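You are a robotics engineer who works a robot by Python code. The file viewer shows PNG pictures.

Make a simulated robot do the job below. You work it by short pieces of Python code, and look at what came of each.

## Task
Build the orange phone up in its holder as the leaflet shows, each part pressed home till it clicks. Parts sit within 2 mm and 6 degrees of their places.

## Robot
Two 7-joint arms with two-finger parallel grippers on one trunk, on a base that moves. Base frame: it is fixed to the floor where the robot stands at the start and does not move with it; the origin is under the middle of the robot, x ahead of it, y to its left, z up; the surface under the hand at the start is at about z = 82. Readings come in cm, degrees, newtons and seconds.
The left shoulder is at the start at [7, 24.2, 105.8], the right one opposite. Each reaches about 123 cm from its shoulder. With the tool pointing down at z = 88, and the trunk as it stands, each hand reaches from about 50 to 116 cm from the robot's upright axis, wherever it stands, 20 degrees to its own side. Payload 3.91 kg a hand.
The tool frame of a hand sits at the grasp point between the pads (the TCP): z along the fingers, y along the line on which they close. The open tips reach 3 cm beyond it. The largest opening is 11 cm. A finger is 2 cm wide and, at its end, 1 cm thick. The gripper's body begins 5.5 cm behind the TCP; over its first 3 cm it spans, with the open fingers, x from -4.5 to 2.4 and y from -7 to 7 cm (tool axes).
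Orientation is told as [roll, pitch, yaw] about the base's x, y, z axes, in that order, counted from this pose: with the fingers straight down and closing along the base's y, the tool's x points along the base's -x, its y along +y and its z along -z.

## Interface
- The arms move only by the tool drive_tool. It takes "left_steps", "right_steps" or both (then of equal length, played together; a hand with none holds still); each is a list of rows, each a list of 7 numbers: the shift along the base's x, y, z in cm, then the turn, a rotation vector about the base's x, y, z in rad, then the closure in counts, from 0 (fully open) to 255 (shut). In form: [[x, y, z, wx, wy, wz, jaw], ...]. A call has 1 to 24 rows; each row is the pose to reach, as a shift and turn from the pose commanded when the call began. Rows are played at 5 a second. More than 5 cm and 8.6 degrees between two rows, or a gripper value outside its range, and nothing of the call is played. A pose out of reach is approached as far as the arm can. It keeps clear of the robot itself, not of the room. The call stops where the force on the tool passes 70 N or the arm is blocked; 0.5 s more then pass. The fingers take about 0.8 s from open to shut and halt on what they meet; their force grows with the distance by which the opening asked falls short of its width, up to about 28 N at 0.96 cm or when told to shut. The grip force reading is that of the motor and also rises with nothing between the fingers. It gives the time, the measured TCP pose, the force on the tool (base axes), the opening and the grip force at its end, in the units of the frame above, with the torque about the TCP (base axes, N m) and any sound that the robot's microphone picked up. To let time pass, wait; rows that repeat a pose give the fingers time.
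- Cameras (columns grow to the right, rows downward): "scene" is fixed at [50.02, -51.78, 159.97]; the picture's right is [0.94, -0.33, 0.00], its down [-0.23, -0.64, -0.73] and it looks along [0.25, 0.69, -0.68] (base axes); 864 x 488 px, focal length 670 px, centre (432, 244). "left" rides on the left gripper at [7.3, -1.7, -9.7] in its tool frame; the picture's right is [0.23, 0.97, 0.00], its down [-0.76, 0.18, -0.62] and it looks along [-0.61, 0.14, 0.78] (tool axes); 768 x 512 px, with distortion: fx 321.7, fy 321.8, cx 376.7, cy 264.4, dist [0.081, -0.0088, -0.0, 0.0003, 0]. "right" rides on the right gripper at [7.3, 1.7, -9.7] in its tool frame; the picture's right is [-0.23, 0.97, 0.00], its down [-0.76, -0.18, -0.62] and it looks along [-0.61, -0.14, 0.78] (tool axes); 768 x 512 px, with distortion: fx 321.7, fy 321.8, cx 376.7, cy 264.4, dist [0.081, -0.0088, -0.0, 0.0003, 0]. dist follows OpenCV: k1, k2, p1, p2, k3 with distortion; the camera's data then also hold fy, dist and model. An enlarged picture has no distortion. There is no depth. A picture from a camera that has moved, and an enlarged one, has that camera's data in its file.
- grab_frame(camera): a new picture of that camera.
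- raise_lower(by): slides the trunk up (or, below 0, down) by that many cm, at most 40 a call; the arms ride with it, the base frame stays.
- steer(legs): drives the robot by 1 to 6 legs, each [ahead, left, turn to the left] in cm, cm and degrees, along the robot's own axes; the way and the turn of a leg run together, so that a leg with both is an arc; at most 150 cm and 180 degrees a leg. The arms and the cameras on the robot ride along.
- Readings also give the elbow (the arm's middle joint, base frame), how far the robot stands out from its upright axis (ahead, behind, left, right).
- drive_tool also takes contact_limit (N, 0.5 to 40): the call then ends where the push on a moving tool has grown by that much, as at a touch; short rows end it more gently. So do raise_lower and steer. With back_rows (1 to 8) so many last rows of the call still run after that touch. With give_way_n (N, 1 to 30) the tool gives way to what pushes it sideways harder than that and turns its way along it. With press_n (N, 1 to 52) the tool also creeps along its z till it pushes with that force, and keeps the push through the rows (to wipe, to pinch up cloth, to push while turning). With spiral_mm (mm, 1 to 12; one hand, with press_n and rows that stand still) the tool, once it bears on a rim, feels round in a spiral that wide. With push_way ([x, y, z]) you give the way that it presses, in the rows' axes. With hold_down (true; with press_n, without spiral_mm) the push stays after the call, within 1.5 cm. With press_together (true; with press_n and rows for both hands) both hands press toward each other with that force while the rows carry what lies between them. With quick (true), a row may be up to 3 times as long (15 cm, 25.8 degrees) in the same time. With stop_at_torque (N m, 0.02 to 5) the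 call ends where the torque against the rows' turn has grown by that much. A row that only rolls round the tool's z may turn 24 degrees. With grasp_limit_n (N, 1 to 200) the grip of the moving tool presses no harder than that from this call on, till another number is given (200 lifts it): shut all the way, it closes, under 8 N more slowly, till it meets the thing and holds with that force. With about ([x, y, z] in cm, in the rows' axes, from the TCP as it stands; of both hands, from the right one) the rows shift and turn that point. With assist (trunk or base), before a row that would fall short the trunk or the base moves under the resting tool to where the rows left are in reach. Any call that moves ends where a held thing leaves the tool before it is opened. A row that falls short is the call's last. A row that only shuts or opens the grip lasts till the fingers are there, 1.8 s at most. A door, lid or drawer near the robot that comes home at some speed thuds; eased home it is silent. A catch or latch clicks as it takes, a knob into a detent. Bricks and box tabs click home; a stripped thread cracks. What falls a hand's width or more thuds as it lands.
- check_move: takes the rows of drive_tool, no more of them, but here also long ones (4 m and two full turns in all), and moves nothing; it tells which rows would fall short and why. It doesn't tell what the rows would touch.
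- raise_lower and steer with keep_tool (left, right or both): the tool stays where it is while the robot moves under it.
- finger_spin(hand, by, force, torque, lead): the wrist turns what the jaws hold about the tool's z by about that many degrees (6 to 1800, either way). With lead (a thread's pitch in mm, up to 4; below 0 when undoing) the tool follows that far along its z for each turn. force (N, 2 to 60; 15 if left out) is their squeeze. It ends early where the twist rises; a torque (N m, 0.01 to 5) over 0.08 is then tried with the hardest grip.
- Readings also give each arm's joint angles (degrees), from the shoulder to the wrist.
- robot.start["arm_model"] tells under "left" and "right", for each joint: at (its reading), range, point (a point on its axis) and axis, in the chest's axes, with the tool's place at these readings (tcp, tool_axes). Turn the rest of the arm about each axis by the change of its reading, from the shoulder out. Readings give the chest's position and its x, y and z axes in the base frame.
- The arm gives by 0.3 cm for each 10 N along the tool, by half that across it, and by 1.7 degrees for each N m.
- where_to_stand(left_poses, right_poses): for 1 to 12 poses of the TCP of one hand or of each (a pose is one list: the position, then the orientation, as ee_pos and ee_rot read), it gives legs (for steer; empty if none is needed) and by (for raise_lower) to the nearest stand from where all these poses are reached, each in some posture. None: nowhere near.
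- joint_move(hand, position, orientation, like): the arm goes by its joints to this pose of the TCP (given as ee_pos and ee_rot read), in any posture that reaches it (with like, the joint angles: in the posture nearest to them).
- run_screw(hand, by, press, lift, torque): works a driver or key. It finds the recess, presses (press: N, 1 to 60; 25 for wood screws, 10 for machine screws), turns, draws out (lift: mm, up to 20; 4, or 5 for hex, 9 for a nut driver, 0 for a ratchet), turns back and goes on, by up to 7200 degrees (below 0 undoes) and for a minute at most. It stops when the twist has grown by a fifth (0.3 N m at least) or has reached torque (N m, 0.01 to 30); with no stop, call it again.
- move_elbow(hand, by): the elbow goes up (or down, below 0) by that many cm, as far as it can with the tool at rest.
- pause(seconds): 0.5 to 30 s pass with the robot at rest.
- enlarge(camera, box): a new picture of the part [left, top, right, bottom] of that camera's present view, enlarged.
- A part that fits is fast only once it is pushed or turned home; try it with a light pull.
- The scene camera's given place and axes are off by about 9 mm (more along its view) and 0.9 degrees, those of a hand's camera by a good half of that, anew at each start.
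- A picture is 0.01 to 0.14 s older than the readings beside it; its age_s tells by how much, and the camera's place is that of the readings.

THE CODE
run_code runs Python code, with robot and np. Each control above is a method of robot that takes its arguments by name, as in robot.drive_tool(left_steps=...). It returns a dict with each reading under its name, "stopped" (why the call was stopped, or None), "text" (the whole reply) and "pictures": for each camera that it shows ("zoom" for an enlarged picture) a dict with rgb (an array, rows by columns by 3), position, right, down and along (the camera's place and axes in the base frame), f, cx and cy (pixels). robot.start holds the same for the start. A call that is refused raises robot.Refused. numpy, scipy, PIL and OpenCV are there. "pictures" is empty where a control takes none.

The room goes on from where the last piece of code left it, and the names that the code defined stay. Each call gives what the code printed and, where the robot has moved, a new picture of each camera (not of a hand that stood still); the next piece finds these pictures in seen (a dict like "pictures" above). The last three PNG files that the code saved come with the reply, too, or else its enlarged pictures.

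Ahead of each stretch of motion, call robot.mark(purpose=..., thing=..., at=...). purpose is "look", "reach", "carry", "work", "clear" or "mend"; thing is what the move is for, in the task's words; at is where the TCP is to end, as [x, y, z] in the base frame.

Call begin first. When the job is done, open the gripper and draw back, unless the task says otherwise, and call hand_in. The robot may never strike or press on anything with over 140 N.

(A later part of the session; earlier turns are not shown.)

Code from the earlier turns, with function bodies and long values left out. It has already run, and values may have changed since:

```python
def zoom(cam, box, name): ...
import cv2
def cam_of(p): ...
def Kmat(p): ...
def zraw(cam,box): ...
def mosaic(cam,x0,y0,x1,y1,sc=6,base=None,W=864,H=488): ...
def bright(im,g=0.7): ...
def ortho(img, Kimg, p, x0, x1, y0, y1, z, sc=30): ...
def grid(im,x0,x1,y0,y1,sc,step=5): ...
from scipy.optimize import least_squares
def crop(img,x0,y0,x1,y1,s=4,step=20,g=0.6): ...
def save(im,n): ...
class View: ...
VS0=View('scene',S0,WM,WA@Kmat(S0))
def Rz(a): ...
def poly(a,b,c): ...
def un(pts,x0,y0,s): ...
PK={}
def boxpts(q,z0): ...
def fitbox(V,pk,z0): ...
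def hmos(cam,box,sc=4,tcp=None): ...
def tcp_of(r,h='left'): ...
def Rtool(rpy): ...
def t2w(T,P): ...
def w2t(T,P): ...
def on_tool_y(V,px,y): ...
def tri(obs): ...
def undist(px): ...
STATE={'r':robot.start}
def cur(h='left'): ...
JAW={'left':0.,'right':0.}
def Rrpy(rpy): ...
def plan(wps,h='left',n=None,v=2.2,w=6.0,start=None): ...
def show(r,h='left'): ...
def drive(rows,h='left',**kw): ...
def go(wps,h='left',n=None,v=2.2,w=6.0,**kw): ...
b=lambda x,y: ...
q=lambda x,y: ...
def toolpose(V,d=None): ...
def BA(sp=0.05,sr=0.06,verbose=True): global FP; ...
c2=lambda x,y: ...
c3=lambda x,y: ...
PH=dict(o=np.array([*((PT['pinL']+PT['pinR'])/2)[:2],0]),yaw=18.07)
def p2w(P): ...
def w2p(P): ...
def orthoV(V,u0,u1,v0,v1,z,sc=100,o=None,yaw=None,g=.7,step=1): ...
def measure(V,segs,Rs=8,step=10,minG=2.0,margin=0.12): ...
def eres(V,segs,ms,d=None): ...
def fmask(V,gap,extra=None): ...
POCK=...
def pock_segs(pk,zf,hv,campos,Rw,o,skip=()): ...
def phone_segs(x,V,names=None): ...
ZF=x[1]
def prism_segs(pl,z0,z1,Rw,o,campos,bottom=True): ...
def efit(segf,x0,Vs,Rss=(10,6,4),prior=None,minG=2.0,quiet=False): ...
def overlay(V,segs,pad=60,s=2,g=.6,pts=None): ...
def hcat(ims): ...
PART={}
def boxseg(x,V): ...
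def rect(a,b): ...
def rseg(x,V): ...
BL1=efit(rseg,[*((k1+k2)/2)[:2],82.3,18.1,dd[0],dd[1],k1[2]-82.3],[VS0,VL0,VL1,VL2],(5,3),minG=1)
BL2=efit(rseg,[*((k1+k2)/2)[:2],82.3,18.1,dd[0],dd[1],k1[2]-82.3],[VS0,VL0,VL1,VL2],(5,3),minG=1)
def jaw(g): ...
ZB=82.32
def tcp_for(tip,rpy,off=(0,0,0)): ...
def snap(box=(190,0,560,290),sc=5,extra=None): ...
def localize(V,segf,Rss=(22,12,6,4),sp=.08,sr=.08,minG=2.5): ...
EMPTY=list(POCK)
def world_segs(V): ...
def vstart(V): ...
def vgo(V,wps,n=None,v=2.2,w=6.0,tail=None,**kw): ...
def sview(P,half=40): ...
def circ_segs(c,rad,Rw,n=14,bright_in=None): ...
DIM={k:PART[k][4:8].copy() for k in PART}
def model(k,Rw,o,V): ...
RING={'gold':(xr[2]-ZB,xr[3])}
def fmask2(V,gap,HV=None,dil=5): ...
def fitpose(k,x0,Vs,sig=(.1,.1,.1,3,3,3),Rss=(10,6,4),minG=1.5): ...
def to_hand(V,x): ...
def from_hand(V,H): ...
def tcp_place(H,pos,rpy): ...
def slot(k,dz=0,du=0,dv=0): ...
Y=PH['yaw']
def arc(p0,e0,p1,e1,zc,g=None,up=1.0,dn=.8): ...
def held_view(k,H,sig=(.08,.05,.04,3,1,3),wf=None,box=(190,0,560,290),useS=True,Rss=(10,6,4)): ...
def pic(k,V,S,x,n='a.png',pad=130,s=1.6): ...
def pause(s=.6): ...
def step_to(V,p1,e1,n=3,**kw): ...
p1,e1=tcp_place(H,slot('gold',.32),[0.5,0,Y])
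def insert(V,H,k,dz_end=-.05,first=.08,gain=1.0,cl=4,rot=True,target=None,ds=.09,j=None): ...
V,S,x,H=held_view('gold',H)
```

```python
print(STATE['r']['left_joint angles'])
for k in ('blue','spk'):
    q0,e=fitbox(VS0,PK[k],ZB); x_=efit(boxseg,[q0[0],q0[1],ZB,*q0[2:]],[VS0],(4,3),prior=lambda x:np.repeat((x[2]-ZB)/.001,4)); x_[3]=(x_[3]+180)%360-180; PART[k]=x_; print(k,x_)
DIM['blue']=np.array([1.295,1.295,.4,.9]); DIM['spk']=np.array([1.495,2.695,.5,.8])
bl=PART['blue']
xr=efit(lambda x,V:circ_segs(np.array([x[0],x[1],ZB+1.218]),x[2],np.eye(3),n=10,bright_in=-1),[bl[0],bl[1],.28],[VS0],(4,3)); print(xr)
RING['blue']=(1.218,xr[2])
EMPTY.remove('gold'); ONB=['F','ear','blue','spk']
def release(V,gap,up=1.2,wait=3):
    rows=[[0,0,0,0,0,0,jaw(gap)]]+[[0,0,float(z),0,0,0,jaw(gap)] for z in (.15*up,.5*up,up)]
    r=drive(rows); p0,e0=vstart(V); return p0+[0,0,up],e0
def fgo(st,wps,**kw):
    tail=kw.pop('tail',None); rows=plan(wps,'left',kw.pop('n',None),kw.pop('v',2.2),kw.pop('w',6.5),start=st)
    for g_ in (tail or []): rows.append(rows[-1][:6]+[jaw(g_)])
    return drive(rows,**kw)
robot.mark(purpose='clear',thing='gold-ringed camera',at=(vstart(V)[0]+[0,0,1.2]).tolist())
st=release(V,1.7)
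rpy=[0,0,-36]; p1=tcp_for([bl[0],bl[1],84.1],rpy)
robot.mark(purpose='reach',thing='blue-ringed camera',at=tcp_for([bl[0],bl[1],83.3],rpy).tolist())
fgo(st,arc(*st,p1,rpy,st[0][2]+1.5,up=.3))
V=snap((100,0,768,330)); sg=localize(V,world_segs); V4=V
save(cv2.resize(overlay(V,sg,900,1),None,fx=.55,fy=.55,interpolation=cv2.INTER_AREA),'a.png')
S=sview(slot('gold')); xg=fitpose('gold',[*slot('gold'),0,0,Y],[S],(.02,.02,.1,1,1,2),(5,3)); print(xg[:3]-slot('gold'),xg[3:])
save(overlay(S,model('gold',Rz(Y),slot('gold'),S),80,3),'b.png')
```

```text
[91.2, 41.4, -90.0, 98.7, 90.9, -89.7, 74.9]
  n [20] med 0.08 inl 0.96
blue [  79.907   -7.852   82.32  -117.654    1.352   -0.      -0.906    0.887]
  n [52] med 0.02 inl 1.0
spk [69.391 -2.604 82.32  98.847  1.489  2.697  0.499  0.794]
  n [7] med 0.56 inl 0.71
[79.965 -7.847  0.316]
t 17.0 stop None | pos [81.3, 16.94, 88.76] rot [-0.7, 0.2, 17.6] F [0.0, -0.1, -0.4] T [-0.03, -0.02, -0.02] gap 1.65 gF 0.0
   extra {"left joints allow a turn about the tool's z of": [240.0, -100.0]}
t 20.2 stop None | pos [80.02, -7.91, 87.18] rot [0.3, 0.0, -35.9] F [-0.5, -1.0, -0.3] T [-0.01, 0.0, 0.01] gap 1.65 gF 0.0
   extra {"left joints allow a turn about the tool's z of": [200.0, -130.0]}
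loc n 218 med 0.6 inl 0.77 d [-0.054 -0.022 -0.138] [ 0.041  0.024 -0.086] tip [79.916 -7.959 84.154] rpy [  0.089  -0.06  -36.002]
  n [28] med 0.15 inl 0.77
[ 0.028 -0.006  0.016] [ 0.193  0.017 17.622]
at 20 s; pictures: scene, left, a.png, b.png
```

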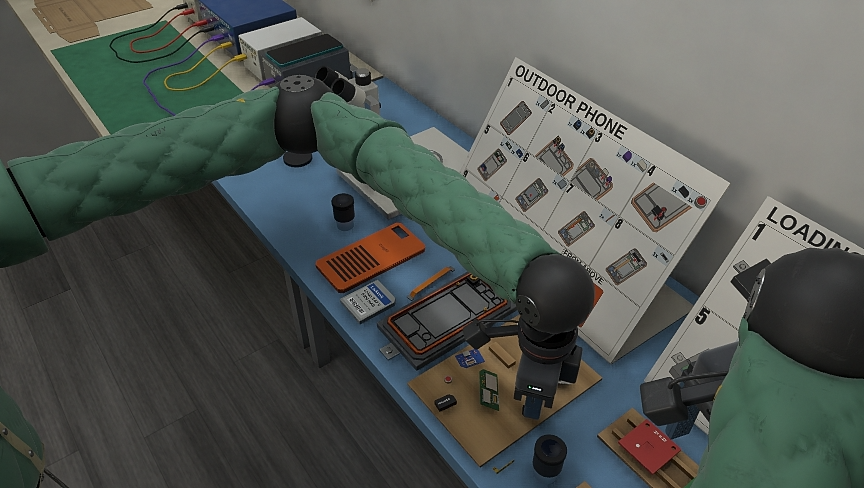

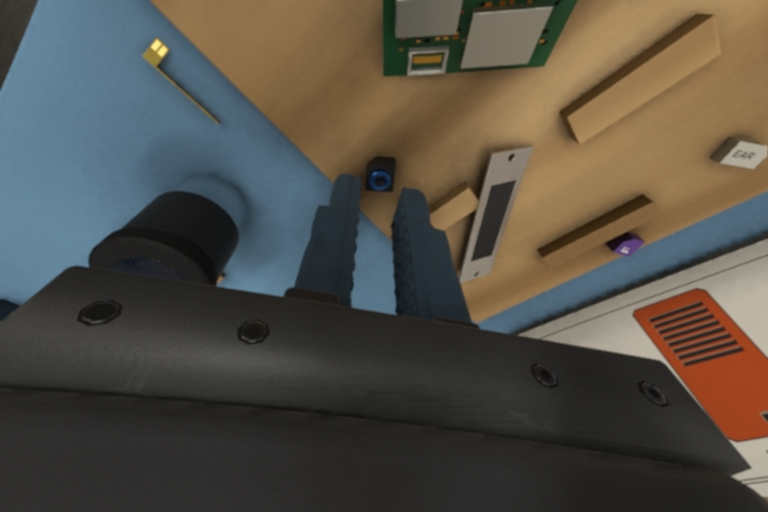

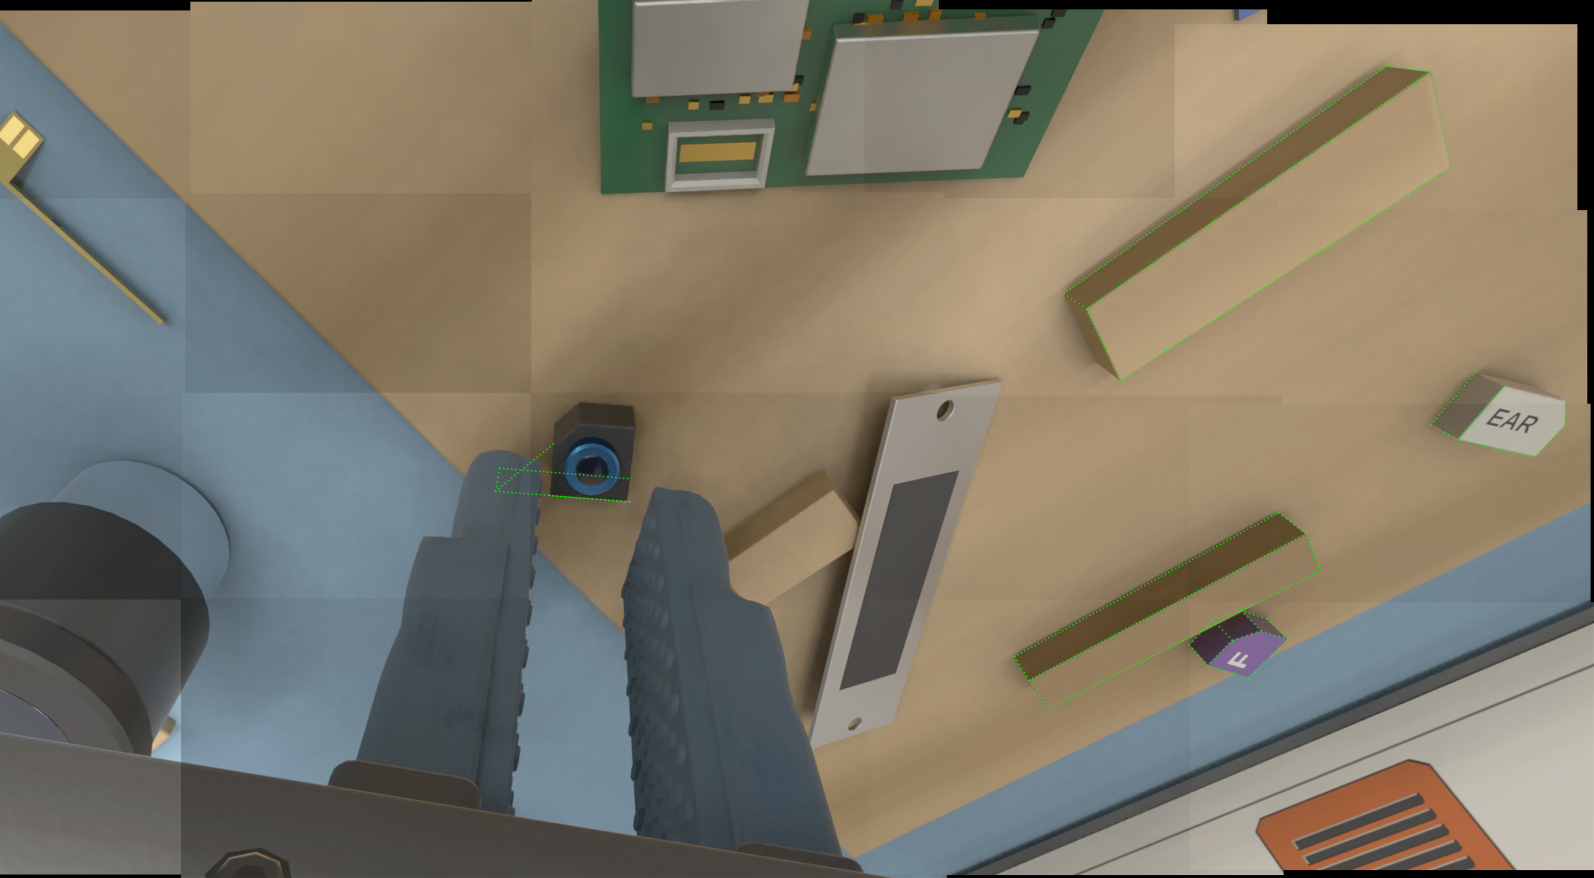

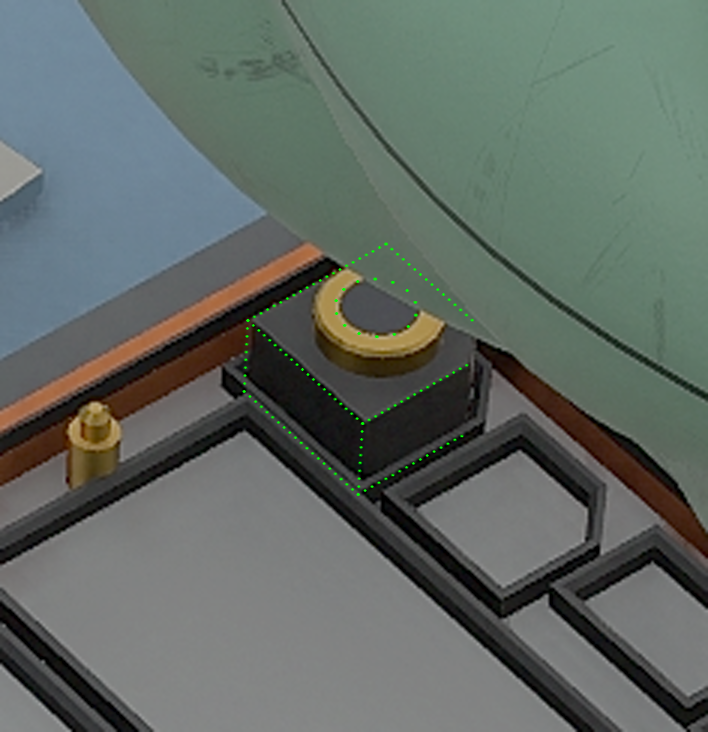

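```python
pk=PK['blue']
s=least_squares(lambda q_:np.concatenate([VS0.proj(boxpts(q_,ZB)[k])[0]-v for k,v in pk.items()]),[79.3,-7.6,-118,1.3,1.3,.4,.9]); q0=s.x; print(q0,s.cost)
bl=PART['blue']=efit(boxseg,[q0[0],q0[1],ZB,*q0[2:]],[VS0],(4,3),prior=lambda x:np.repeat((x[2]-ZB)/.001,4)); print(bl)
xr=efit(lambda x,V:circ_segs(np.array([x[0],x[1],ZB+1.218]),x[2],np.eye(3),n=8,bright_in=-1),[bl[0],bl[1],.29],[VS0],(4,3)); print(xr)
V.d=np.zeros(6); sg=localize(V,world_segs)
xr=efit(lambda x,V:circ_segs(x[:3],x[3],np.eye(3),n=14 if V.cam=='left' else 8,bright_in=-1),[bl[0],bl[1],ZB+1.218,.29],[VS0,V],(4,3)); print(xr)
RING['blue']=(xr[2]-ZB,xr[3])
save(overlay(V,model('blue',Rz(bl[3]),bl[:3],V),150,2),'a.png')
```

```text
[  79.317   -7.576 -117.451    1.281    1.291    0.393    0.887] 0.09457894395961647
  n [20] med 0.08 inl 0.96
[  79.907   -7.852   82.32  -117.654    1.352   -0.      -0.906    0.887]
numpy/_core/fromnumeric.py:3860: RuntimeWarning: Mean of empty slice.
  return _methods._mean(a, axis=axis, dtype=dtype,
numpy/_core/_methods.py:144: RuntimeWarning: invalid value encountered in scalar divide
  ret = ret.dtype.type(ret / rcount)
  n [0] med nan inl nan
[79.809 -7.816  0.169]
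loc n 218 med 0.6 inl 0.77 d [-0.054 -0.022 -0.138] [ 0.041  0.024 -0.086] tip [79.916 -7.959 84.154] rpy [  0.089  -0.06  -36.002]
  n [5, 2] med 0.15 inl 0.86
[79.841 -7.822 83.541  0.205]
at 20 s; pictures: a.png
```

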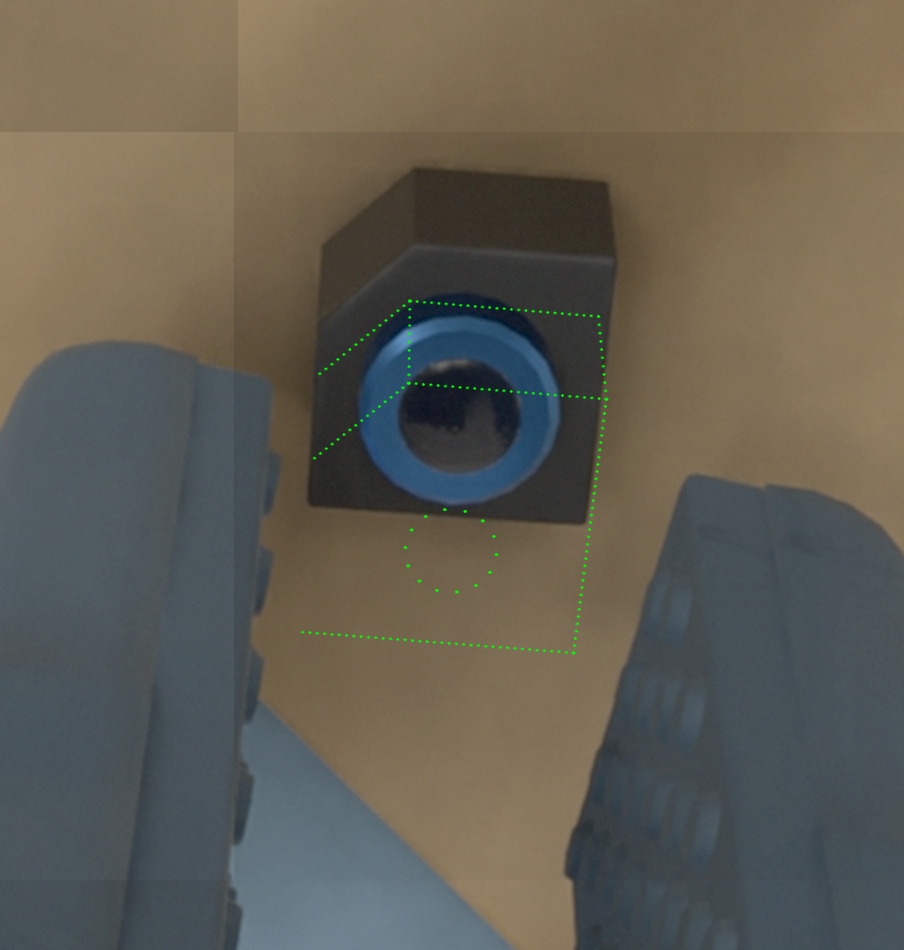

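```python
bl=PART['blue']=np.array([q0[0],q0[1],ZB,q0[2],1.29,1.29,.395,.89])
V.d=np.zeros(6); sg=localize(V,world_segs)
xr=efit(lambda x,V:circ_segs(x[:3],x[3],np.eye(3),n=14 if V.cam=='left' else 8,bright_in=-1),[bl[0],bl[1],ZB+1.218,.29],[VS0,V],(4,3)); print(xr)
RING['blue']=(xr[2]-ZB,xr[3])
save(overlay(V,model('blue',Rz(bl[3]),bl[:3],V),100,2),'a.png')
```

```text
loc n 236 med 0.54 inl 0.81 d [-0.019 -0.014 -0.139] [ 0.04   0.013 -0.087] tip [79.914 -7.963 84.15 ] rpy [  0.114  -0.033 -36.003]
  n [16, 26] med 0.16 inl 0.95
[79.319 -7.575 83.524  0.268]
at 20 s; pictures: a.png
```

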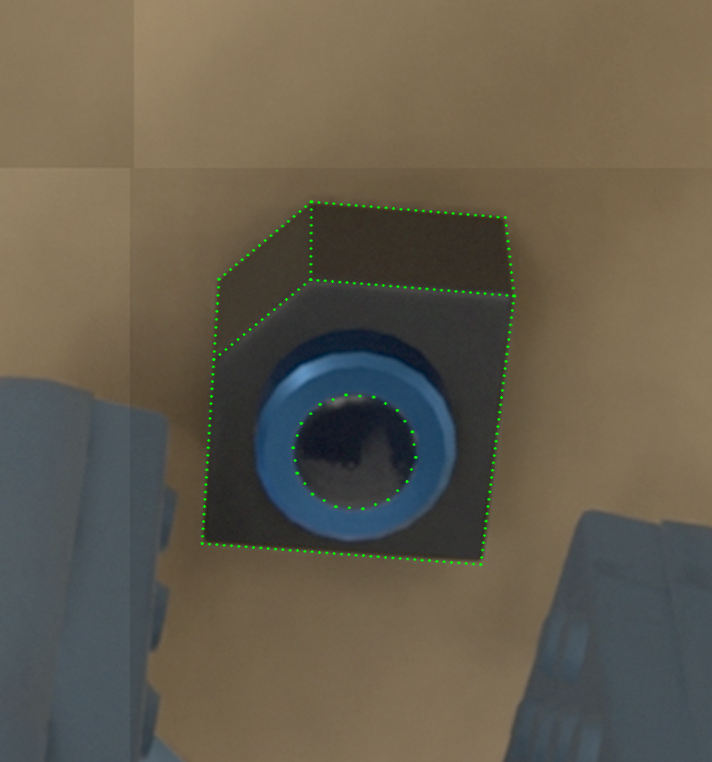

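```python
robot.mark(purpose='reach',thing='blue-ringed camera',at=tcp_for([bl[0],bl[1],83.28],rpy).tolist())
r=vgo(V,[(tcp_for([bl[0],bl[1],83.6],rpy),rpy,None),(tcp_for([bl[0],bl[1],83.28],rpy),rpy,None)],n=4)
V=snap((150,0,700,300)); sg=localize(V,world_segs)
err=(V.tip-[bl[0],bl[1],83.28])@Rz(rpy[2]); print(err)
def close(n=9): return drive([[0,0,0,0,0,0,255.]],grasp_limit_n=n)
if abs(err[0])<.3 and abs(err[1])<.2 and -.05<err[2]<.07:
    close(); ONB.remove('blue')
    H=to_hand(V,np.array([*bl[:3],0,0,bl[3]])); H[0][1]=0
    V,S,x,H=held_view('blue',H,sig=(.08,.05,.01,1,1,3),box=(150,0,700,300),useS=False); pic('blue',V,S,x,s=1.3)
```

```text
t 21.3 stop None | pos [79.25, -7.4, 86.46] rot [0.3, -0.1, -35.9] F [0.0, -0.2, 0.6] T [-0.04, -0.02, 0.03] gap 1.65 gF 0.0
   extra {"left joints allow a turn about the tool's z of": [200.0, -130.0]}
loc n 174 med 0.54 inl 0.77 d [-0.128  0.099 -0.1  ] [-0.069 -0.026  0.078] tip [79.338 -7.529 83.375] rpy [  0.121  -0.021 -35.921]
[-0.011  0.05   0.095]
at 21 s; pictures: scene, left, 258_zoom.png, 259_zoom.png, 260_zoom.png
```

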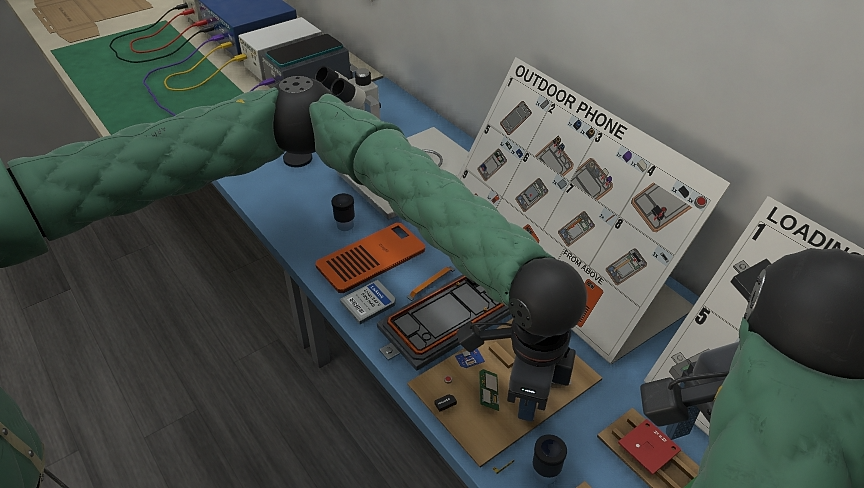

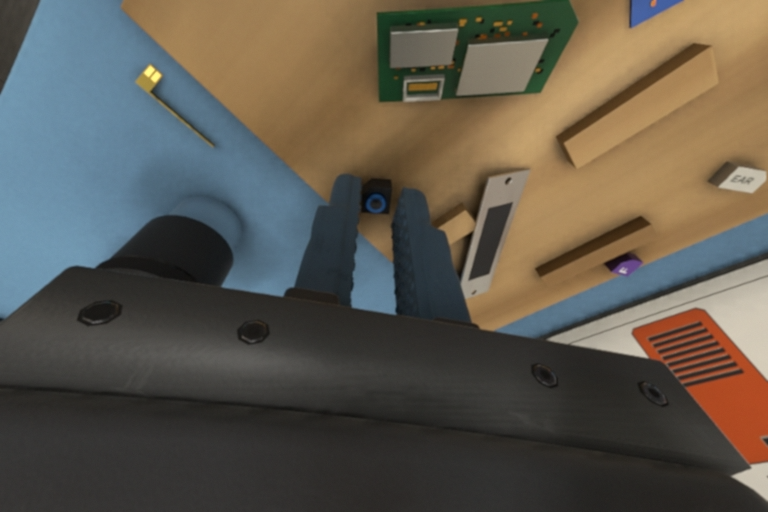

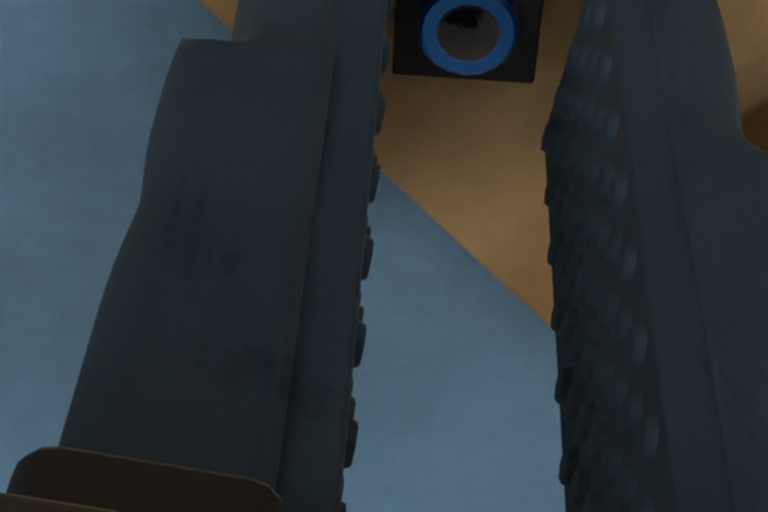

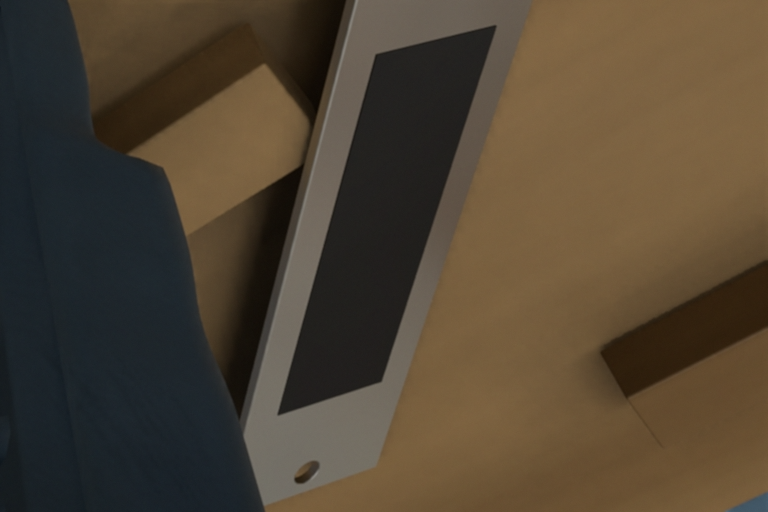

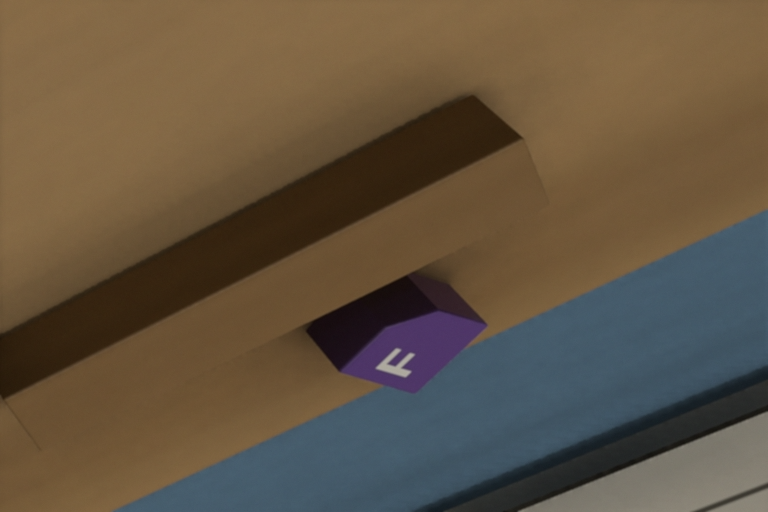

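```python
V5=V
dl=-(V.tip-[bl[0],bl[1],83.28])*[.6,.6,1]
drive([[*map(float,dl),0,0,0,JAW['left']],[*map(float,dl),0,0,0,255.]],grasp_limit_n=9)
ONB.remove('blue')
V=snap((150,0,700,300)); sg=localize(V,world_segs)
H=to_hand(V,np.array([*bl[:3],0,0,bl[3]])); H[0][1]=0
V,S,x,H=held_view('blue',H,sig=(.08,.05,.01,1,1,3),box=(150,0,700,300),useS=False); pic('blue',V,S,x,s=1.3)
```

```text
t 22.3 stop None | pos [79.47, -7.54, 86.31] rot [-0.1, 0.0, -35.9] F [0.3, -0.2, -0.5] T [-0.03, 0.0, 0.01] gap 1.24 gF 9.5
   extra {"left joints allow a turn about the tool's z of": [200.0, -130.0]}
loc n 142 med 0.5 inl 0.79 d [-0.003 -0.123 -0.022] [ 0.005 -0.015 -0.003] tip [79.322 -7.54  83.162] rpy [ -0.1     0.023 -35.981]
loc n 140 med 0.47 inl 0.8 d [-0.004 -0.122 -0.021] [ 0.003 -0.016 -0.   ] tip [79.32  -7.541 83.164] rpy [ -0.102   0.023 -35.98 ]
  n [67] med 0.22 inl 0.77
part [  79.394   -7.607   82.319    0.434   -0.367 -125.564] in hand [-0.079 -0.009  3.875] moved [-0.081 -0.009  0.004] [ 0.327 -0.448  8.114]
offset from seat (u,v,z) [ -9.264 -20.826  -1.134] yaw -143.65
at 22 s; pictures: scene, left, a.png
```

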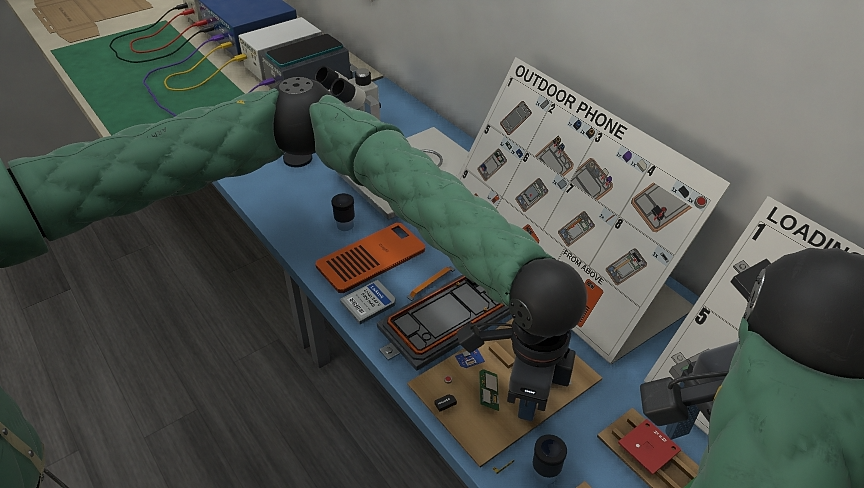

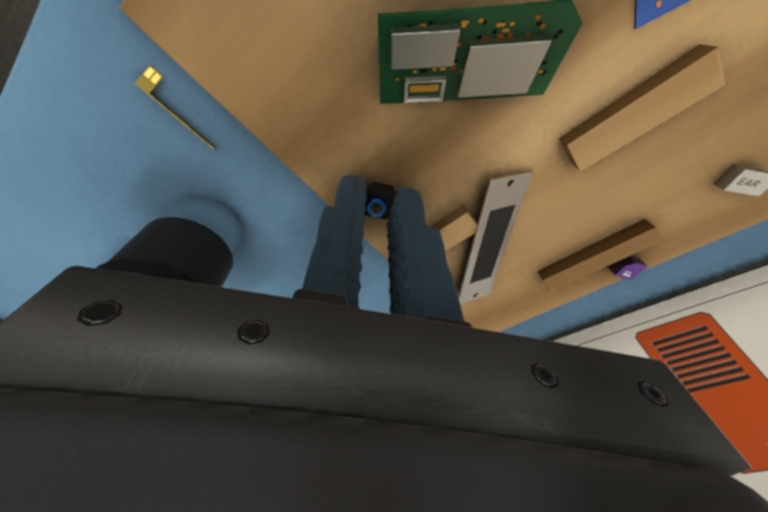

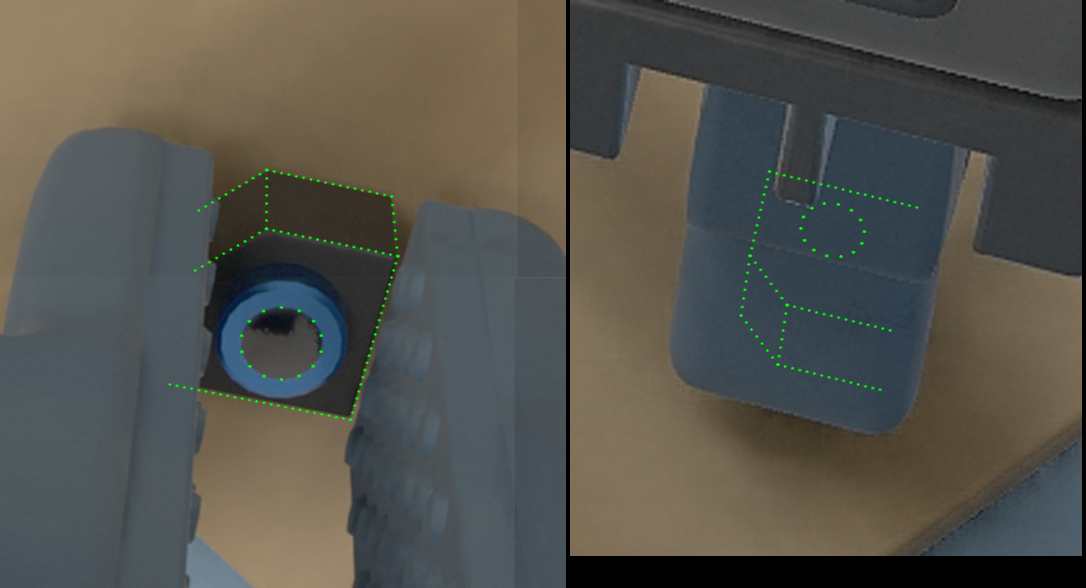

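```python
robot.mark(purpose='mend',thing='blue-ringed camera',at=(vstart(V)[0]-[0,0,.16]).tolist())
xb=x.copy()
drive([[0,0,0,0,0,0,jaw(1.65)],[0,0,-.16,0,0,0,jaw(1.65)],[0,0,-.16,0,0,0,jaw(1.65)],[0,0,-.16,0,0,0,255.]],grasp_limit_n=9)
V=snap((150,0,700,300)); sg=localize(V,world_segs)
H=to_hand(V,np.array([*xb[:3],0,0,xb[5]])); H[0][1]=0
V,S,x,H=held_view('blue',H,sig=(.08,.05,.01,.5,.5,3),box=(150,0,700,300),useS=False); pic('blue',V,S,x,s=1.3)
```

```text
t 23.7 stop None | pos [79.28, -7.61, 86.1] rot [0.0, -0.1, -36.0] F [-0.7, 0.1, 2.2] T [-0.01, 0.07, 0.04] gap 1.24 gF 9.4
   extra {'left_mean force': [0.09, 0.08, 0.64], 'right_mean force': [0.0, 0.05, -0.28], "left joints allow a turn about the tool's z of": [200.0, -130.0]}
loc n 141 med 0.57 inl 0.79 d [-0.009 -0.02  -0.099] [-0.028 -0.023 -0.07 ] tip [79.266 -7.542 82.974] rpy [  0.109  -0.084 -35.972]
loc n 138 med 0.54 inl 0.83 d [-0.009 -0.024 -0.098] [-0.027 -0.022 -0.073] tip [79.268 -7.541 82.971] rpy [  0.112  -0.087 -35.971]
  n [64] med 0.18 inl 0.85
part [  79.371   -7.624   82.312    0.318    0.002 -125.84 ] in hand [-0.11  -0.008  3.689] moved [ 0.01  -0.008  0.004] [-0.    -0.315  0.276]
offset from seat (u,v,z) [ -9.291 -20.835  -1.14 ] yaw -143.93
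at 24 s; pictures: scene, a.png
```

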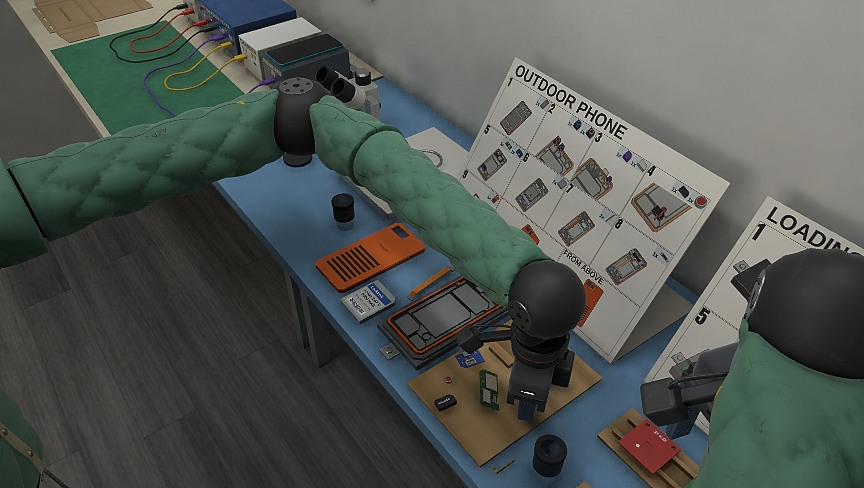

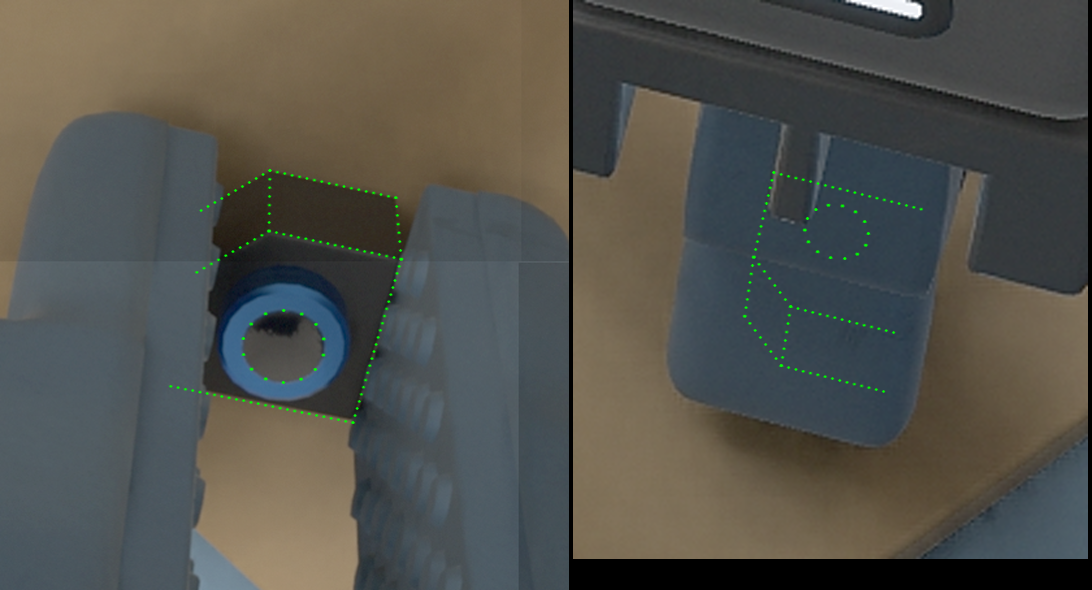

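```python
SEATED=['gold']
def world_segs(V):
    sg=rseg(BL1,V)+rseg(BL2,V)
    for k in ONB: sg+=boxseg(PART[k],V)
    for k in EMPTY: sg+=pock_segs(POCK[k],ZF,.21,V.pose()[1],Rz(PH['yaw']),PH['o'])
    return sg
def carry(k,V,H,dz=.7,zc=1.8,target=None,rpy=None,name=None,**kw):
    tg=slot(k) if target is None else np.array(target); rpy=[0,0,Y] if rpy is None else rpy
    robot.mark(purpose='carry',thing=name or k,at=tcp_place(H,tg,rpy)[0].tolist())
    p0,e0=vstart(V); p1,e1=tcp_place(H,tg+[0,0,dz],rpy)
    rows=plan(arc(p0,e0,p1,e1,p1[2]+zc,**kw),v=1.6,w=7,start=(p0,e0)); rows=[r_[:6]+[JAW['left']] for r_ in rows]
    t=robot.check_move(left_steps=rows)['text']; print(e0,e1,len(rows),t)
    if 'every row' in t: return drive(rows)
carry('blue',V,H,dz=.62,name='blue-ringed camera')
V,S,x,H=held_view('blue',H,sig=(.05,.03,.02,.7,.7,1)); pic('blue',V,S,x,s=1.3); print(STATE['r']['left_joint angles'])
```

```text
[  0.112  -0.087 -35.971] [  0.109   0.231 107.958] 23 every row is in reach
t 28.6 stop None | pos [81.78, 14.91, 87.96] rot [0.0, 0.1, 108.0] F [0.2, -0.1, 0.0] T [0.0, 0.02, 0.01] gap 1.24 gF 9.1
   extra {"left joints allow a turn about the tool's z of": [330.0, 0.0]}
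loc n 156 med 0.27 inl 0.9 d [ 0.026  0.02  -0.112] [-0.104 -0.14  -0.137] tip [81.747 14.898 84.95 ] rpy [ -0.243   0.122 107.958]
  n [58, 2] med 0.18 inl 0.92
part [81.717 15.024 84.296  0.157 -0.364 18.058] in hand [-0.111 -0.008  3.685] moved [-0.    -0.    -0.004] [ 0.011 -0.048  0.032]
offset from seat (u,v,z) [-0.029 -0.035  0.843] yaw -0.03
[92.3, 39.2, -90.6, 97.5, 91.3, -90.1, 166.3]
at 29 s; pictures: scene, left, a.png
```

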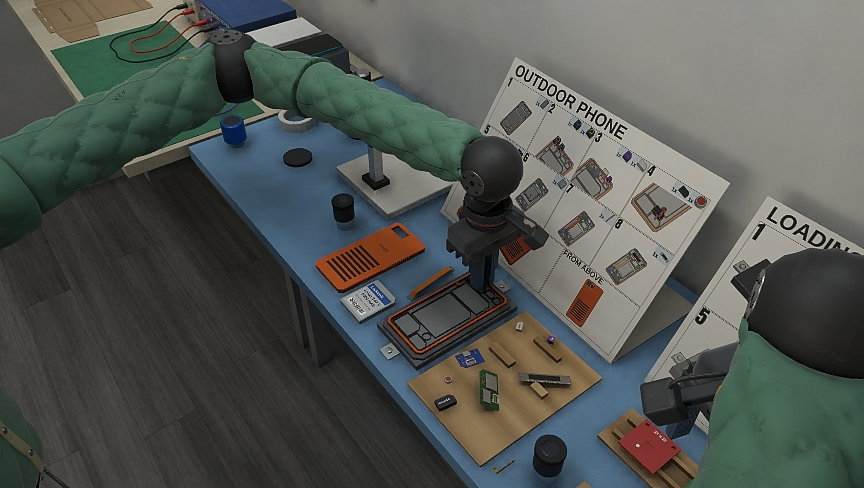

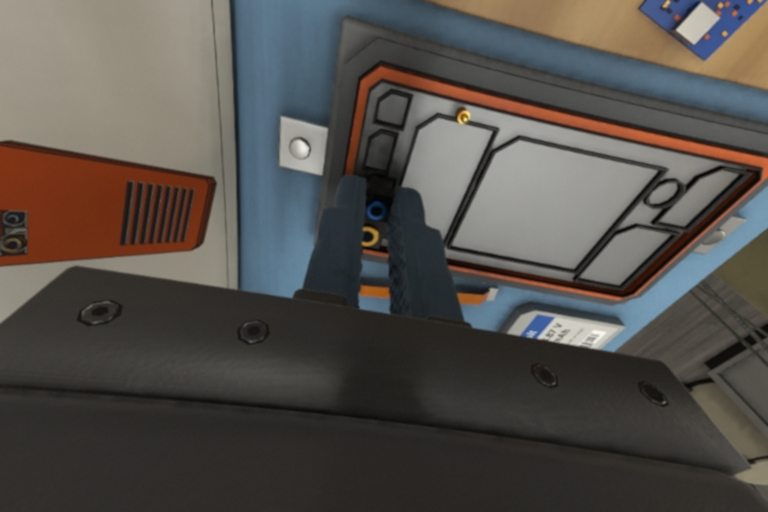

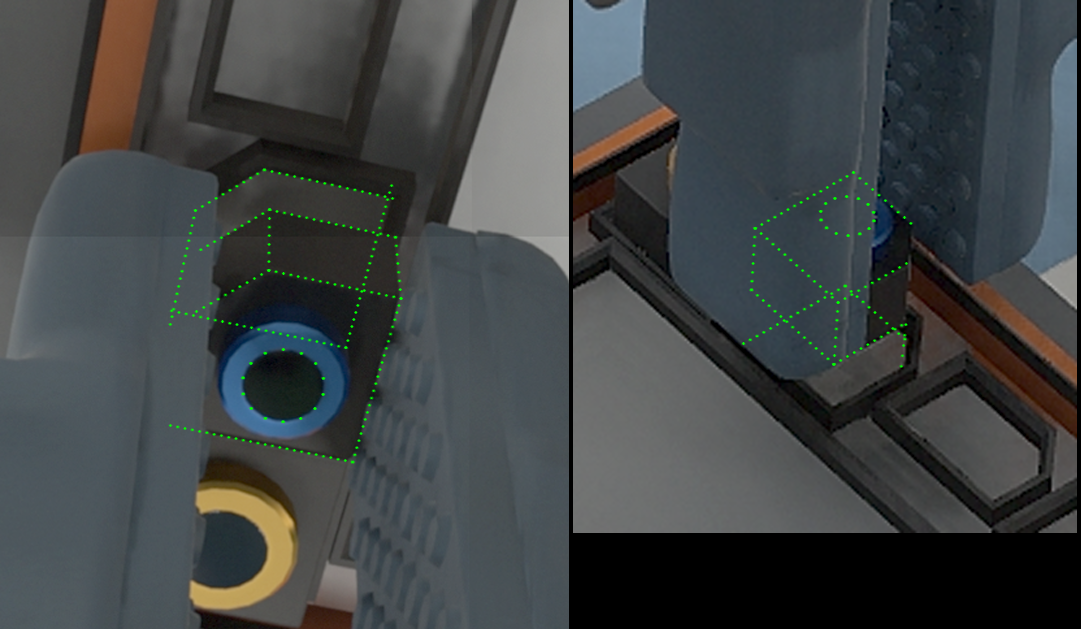

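```python
def lower(V,H,k,dz,target=None,gain=.8,rot=True):
    x=from_hand(V,H); p0,e0=vstart(V); tg=(slot(k) if target is None else np.array(target))+[0,0,dz]
    dyaw=(Y-x[5])*.8 if rot else 0
    dp=(tg-(p0+Rz(dyaw)@(x[:3]-p0)))*[gain,gain,1]
    rows=[[float(dp[0]*a),float(dp[1]*a),float(dp[2]*b_),0,0,float(np.radians(dyaw)*a),JAW['left']] for a,b_ in ((.6,.3),(1,.75),(1,1))]
    print('cmd',dp,dyaw); return drive(rows)
def offs(k,x): return w2p(x[:3])[0]-[*POCK[k][:2],ZF]
SG=(.05,.03,.02,.7,.7,1)
lower(V,H,'blue',.36,gain=.6)
V,S,x,H=held_view('blue',H,sig=SG)
if np.abs(offs('blue',x)[:2]).max()<.13:
    robot.mark(purpose='work',thing='blue-ringed camera',at=tcp_place(H,slot('blue'),[0,0,Y])[0].tolist())
    insert(V,H,'blue',first=.04,gain=.7,dz_end=-.15,cl=6)
    V,S,x,H=held_view('blue',H,sig=SG)
pic('blue',V,S,x,s=1.3)
```

```text
cmd [ 0.01   0.025 -0.483] 0.024938918905667153
t 29.7 stop None | pos [81.89, 14.99, 87.58] rot [-0.1, 0.1, 107.9] F [0.2, 1.0, 0.3] T [-0.01, -0.02, 0.02] gap 1.24 gF 9.4
   extra {"left joints allow a turn about the tool's z of": [330.0, 0.0]}
loc n 149 med 0.27 inl 0.94 d [ 0.218  0.007 -0.023] [-0.075 -0.059 -0.032] tip [81.739 14.981 84.416] rpy [ -0.246   0.039 107.887]
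  n [39, 1] med 0.18 inl 0.98
part [81.718 15.089 83.756 -0.745 -0.435 18.258] in hand [-0.09 -0.01  3.69] moved [ 0.021 -0.002  0.005] [ 0.072  0.983 -0.269]
offset from seat (u,v,z) [-0.008  0.026  0.304] yaw 0.17
lat [ 0.011 -0.016] down -0.4535067465588384
t 31.8 stop stopped in row 7 (left hand): the force on the tool changed by as much as was asked; the commanded pose now lies on the row's line, as far along as the tool got | pos [81.83, 15.03, 87.16] rot [0.1, 0.0, 107.9] F [-2.6, -1.3, 1.0] T [-0.01, 0.04, 0.01] gap 1.24 gF 9.1
   extra {"left joints allow a turn about the tool's z of": [330.0, 0.0], 'heard': 'snap', 'stopped in row 7 (left hand)': "the force on the tool changed by as much as was asked; the commanded pose now lies on the row's line, as far along as the tool got"}
   !! heard: snap
loc n 148 med 0.26 inl 0.95 d [ 0.162 -0.009  0.026] [-0.116 -0.01  -0.056] tip [81.778 14.937 84.154] rpy [ -0.104  -0.024 107.844]
  n [35, 1] med 0.08 inl 0.92
part [81.75  15.044 83.497 -0.568 -0.139 18.11 ] in hand [-0.091 -0.005  3.687] moved [-0.001  0.005 -0.003] [-0.154 -0.111  0.104]
offset from seat (u,v,z) [ 0.009 -0.026  0.045] yaw 0.02
at 32 s; pictures: scene, left, a.png
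```

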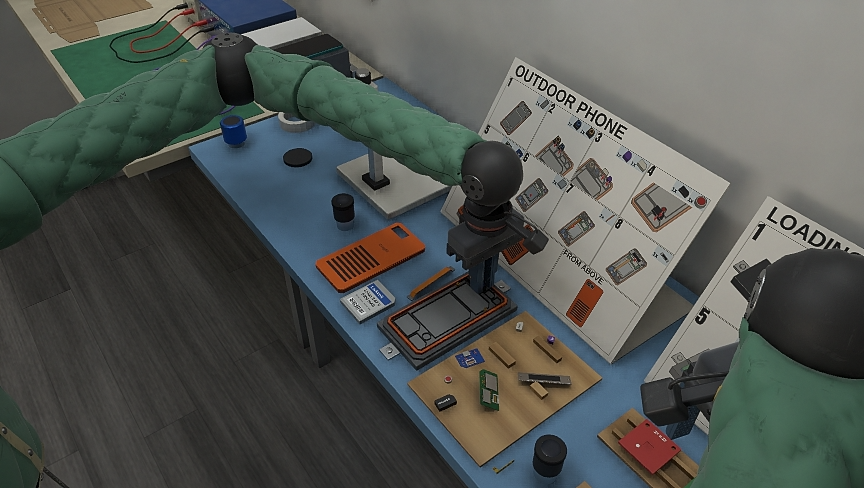

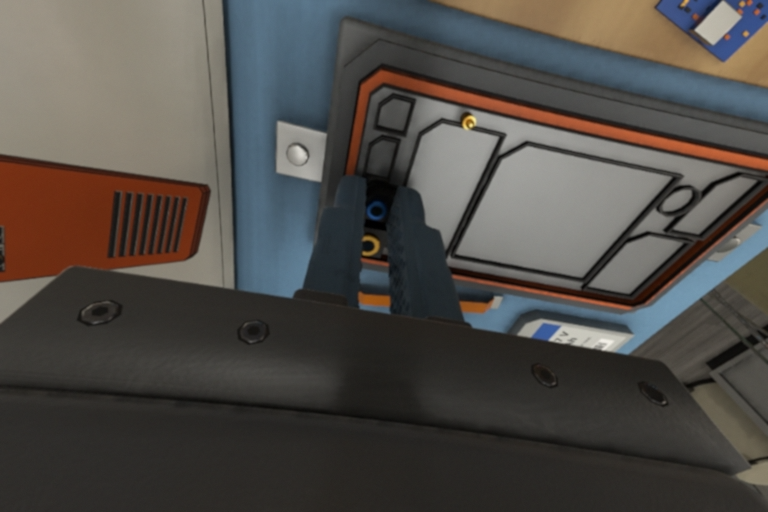

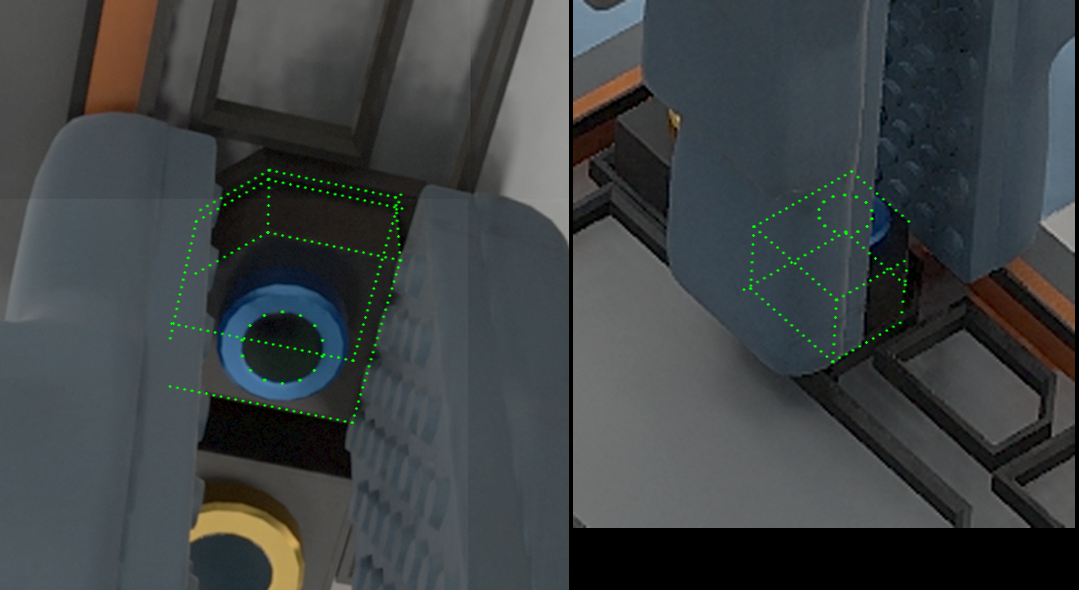

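```python
def pull(n=2.5,up=.16):
    return drive([[0,0,up*a,0,0,0,JAW['left']] for a in (.33,.66,1)],contact_limit=n)
r=pull()
V,S,x,H=held_view('blue',H,sig=SG)
if r['left_wrist_force'][2]<-1 or offs('blue',x)[2]<.1:
    EMPTY.remove('blue'); SEATED.append('blue')
    robot.mark(purpose='clear',thing='blue-ringed camera',at=(vstart(V)[0]+[0,0,1.2]).tolist())
    st=release(V,1.7)
    e_=PART['ear']; rpy=[0,0,e_[3]-90]; p1=tcp_for([e_[0],e_[1],83.45],rpy)
    robot.mark(purpose='reach',thing='white earpiece',at=tcp_for([e_[0],e_[1],82.76],rpy).tolist())
    fgo(st,arc(*st,p1,rpy,st[0][2]+.6,up=.3))
    V=snap((100,0,700,300)); sg=localize(V,world_segs); V6=V
    save(cv2.resize(overlay(V,sg,900,1),None,fx=.55,fy=.55,interpolation=cv2.INTER_AREA),'a.png')
```

```text
t 33.2 stop stopped in row 3 (left hand): the force on the tool changed by as much as was asked; the commanded pose now lies on the row's line, as far along as the tool got | pos [81.84, 14.95, 87.33] rot [0.0, 0.1, 107.9] F [0.1, -1.5, 1.8] T [-0.06, -0.01, -0.01] gap 1.24 gF 8.9
   extra {"left joints allow a turn about the tool's z of": [330.0, 0.0], 'heard': 'pop', 'stopped in row 3 (left hand)': "the force on the tool changed by as much as was asked; the commanded pose now lies on the row's line, as far along as the tool got"}
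   !! heard: pop
loc n 148 med 0.25 inl 0.92 d [ 0.187  0.005 -0.064] [-0.032 -0.099 -0.043] tip [81.778 14.983 84.217] rpy [ -0.217   0.03  107.86 ]
  n [39, 1] med 0.14 inl 0.94
part [81.754 15.084 83.56  -0.828 -0.167 18.215] in hand [-0.085 -0.006  3.686] moved [ 0.006 -0.001 -0.001] [-0.083  0.206 -0.089]
offset from seat (u,v,z) [0.026 0.011 0.108] yaw 0.13
at 33 s; pictures: scene, 388_zoom.png, 389_zoom.png, 390_zoom.png
```

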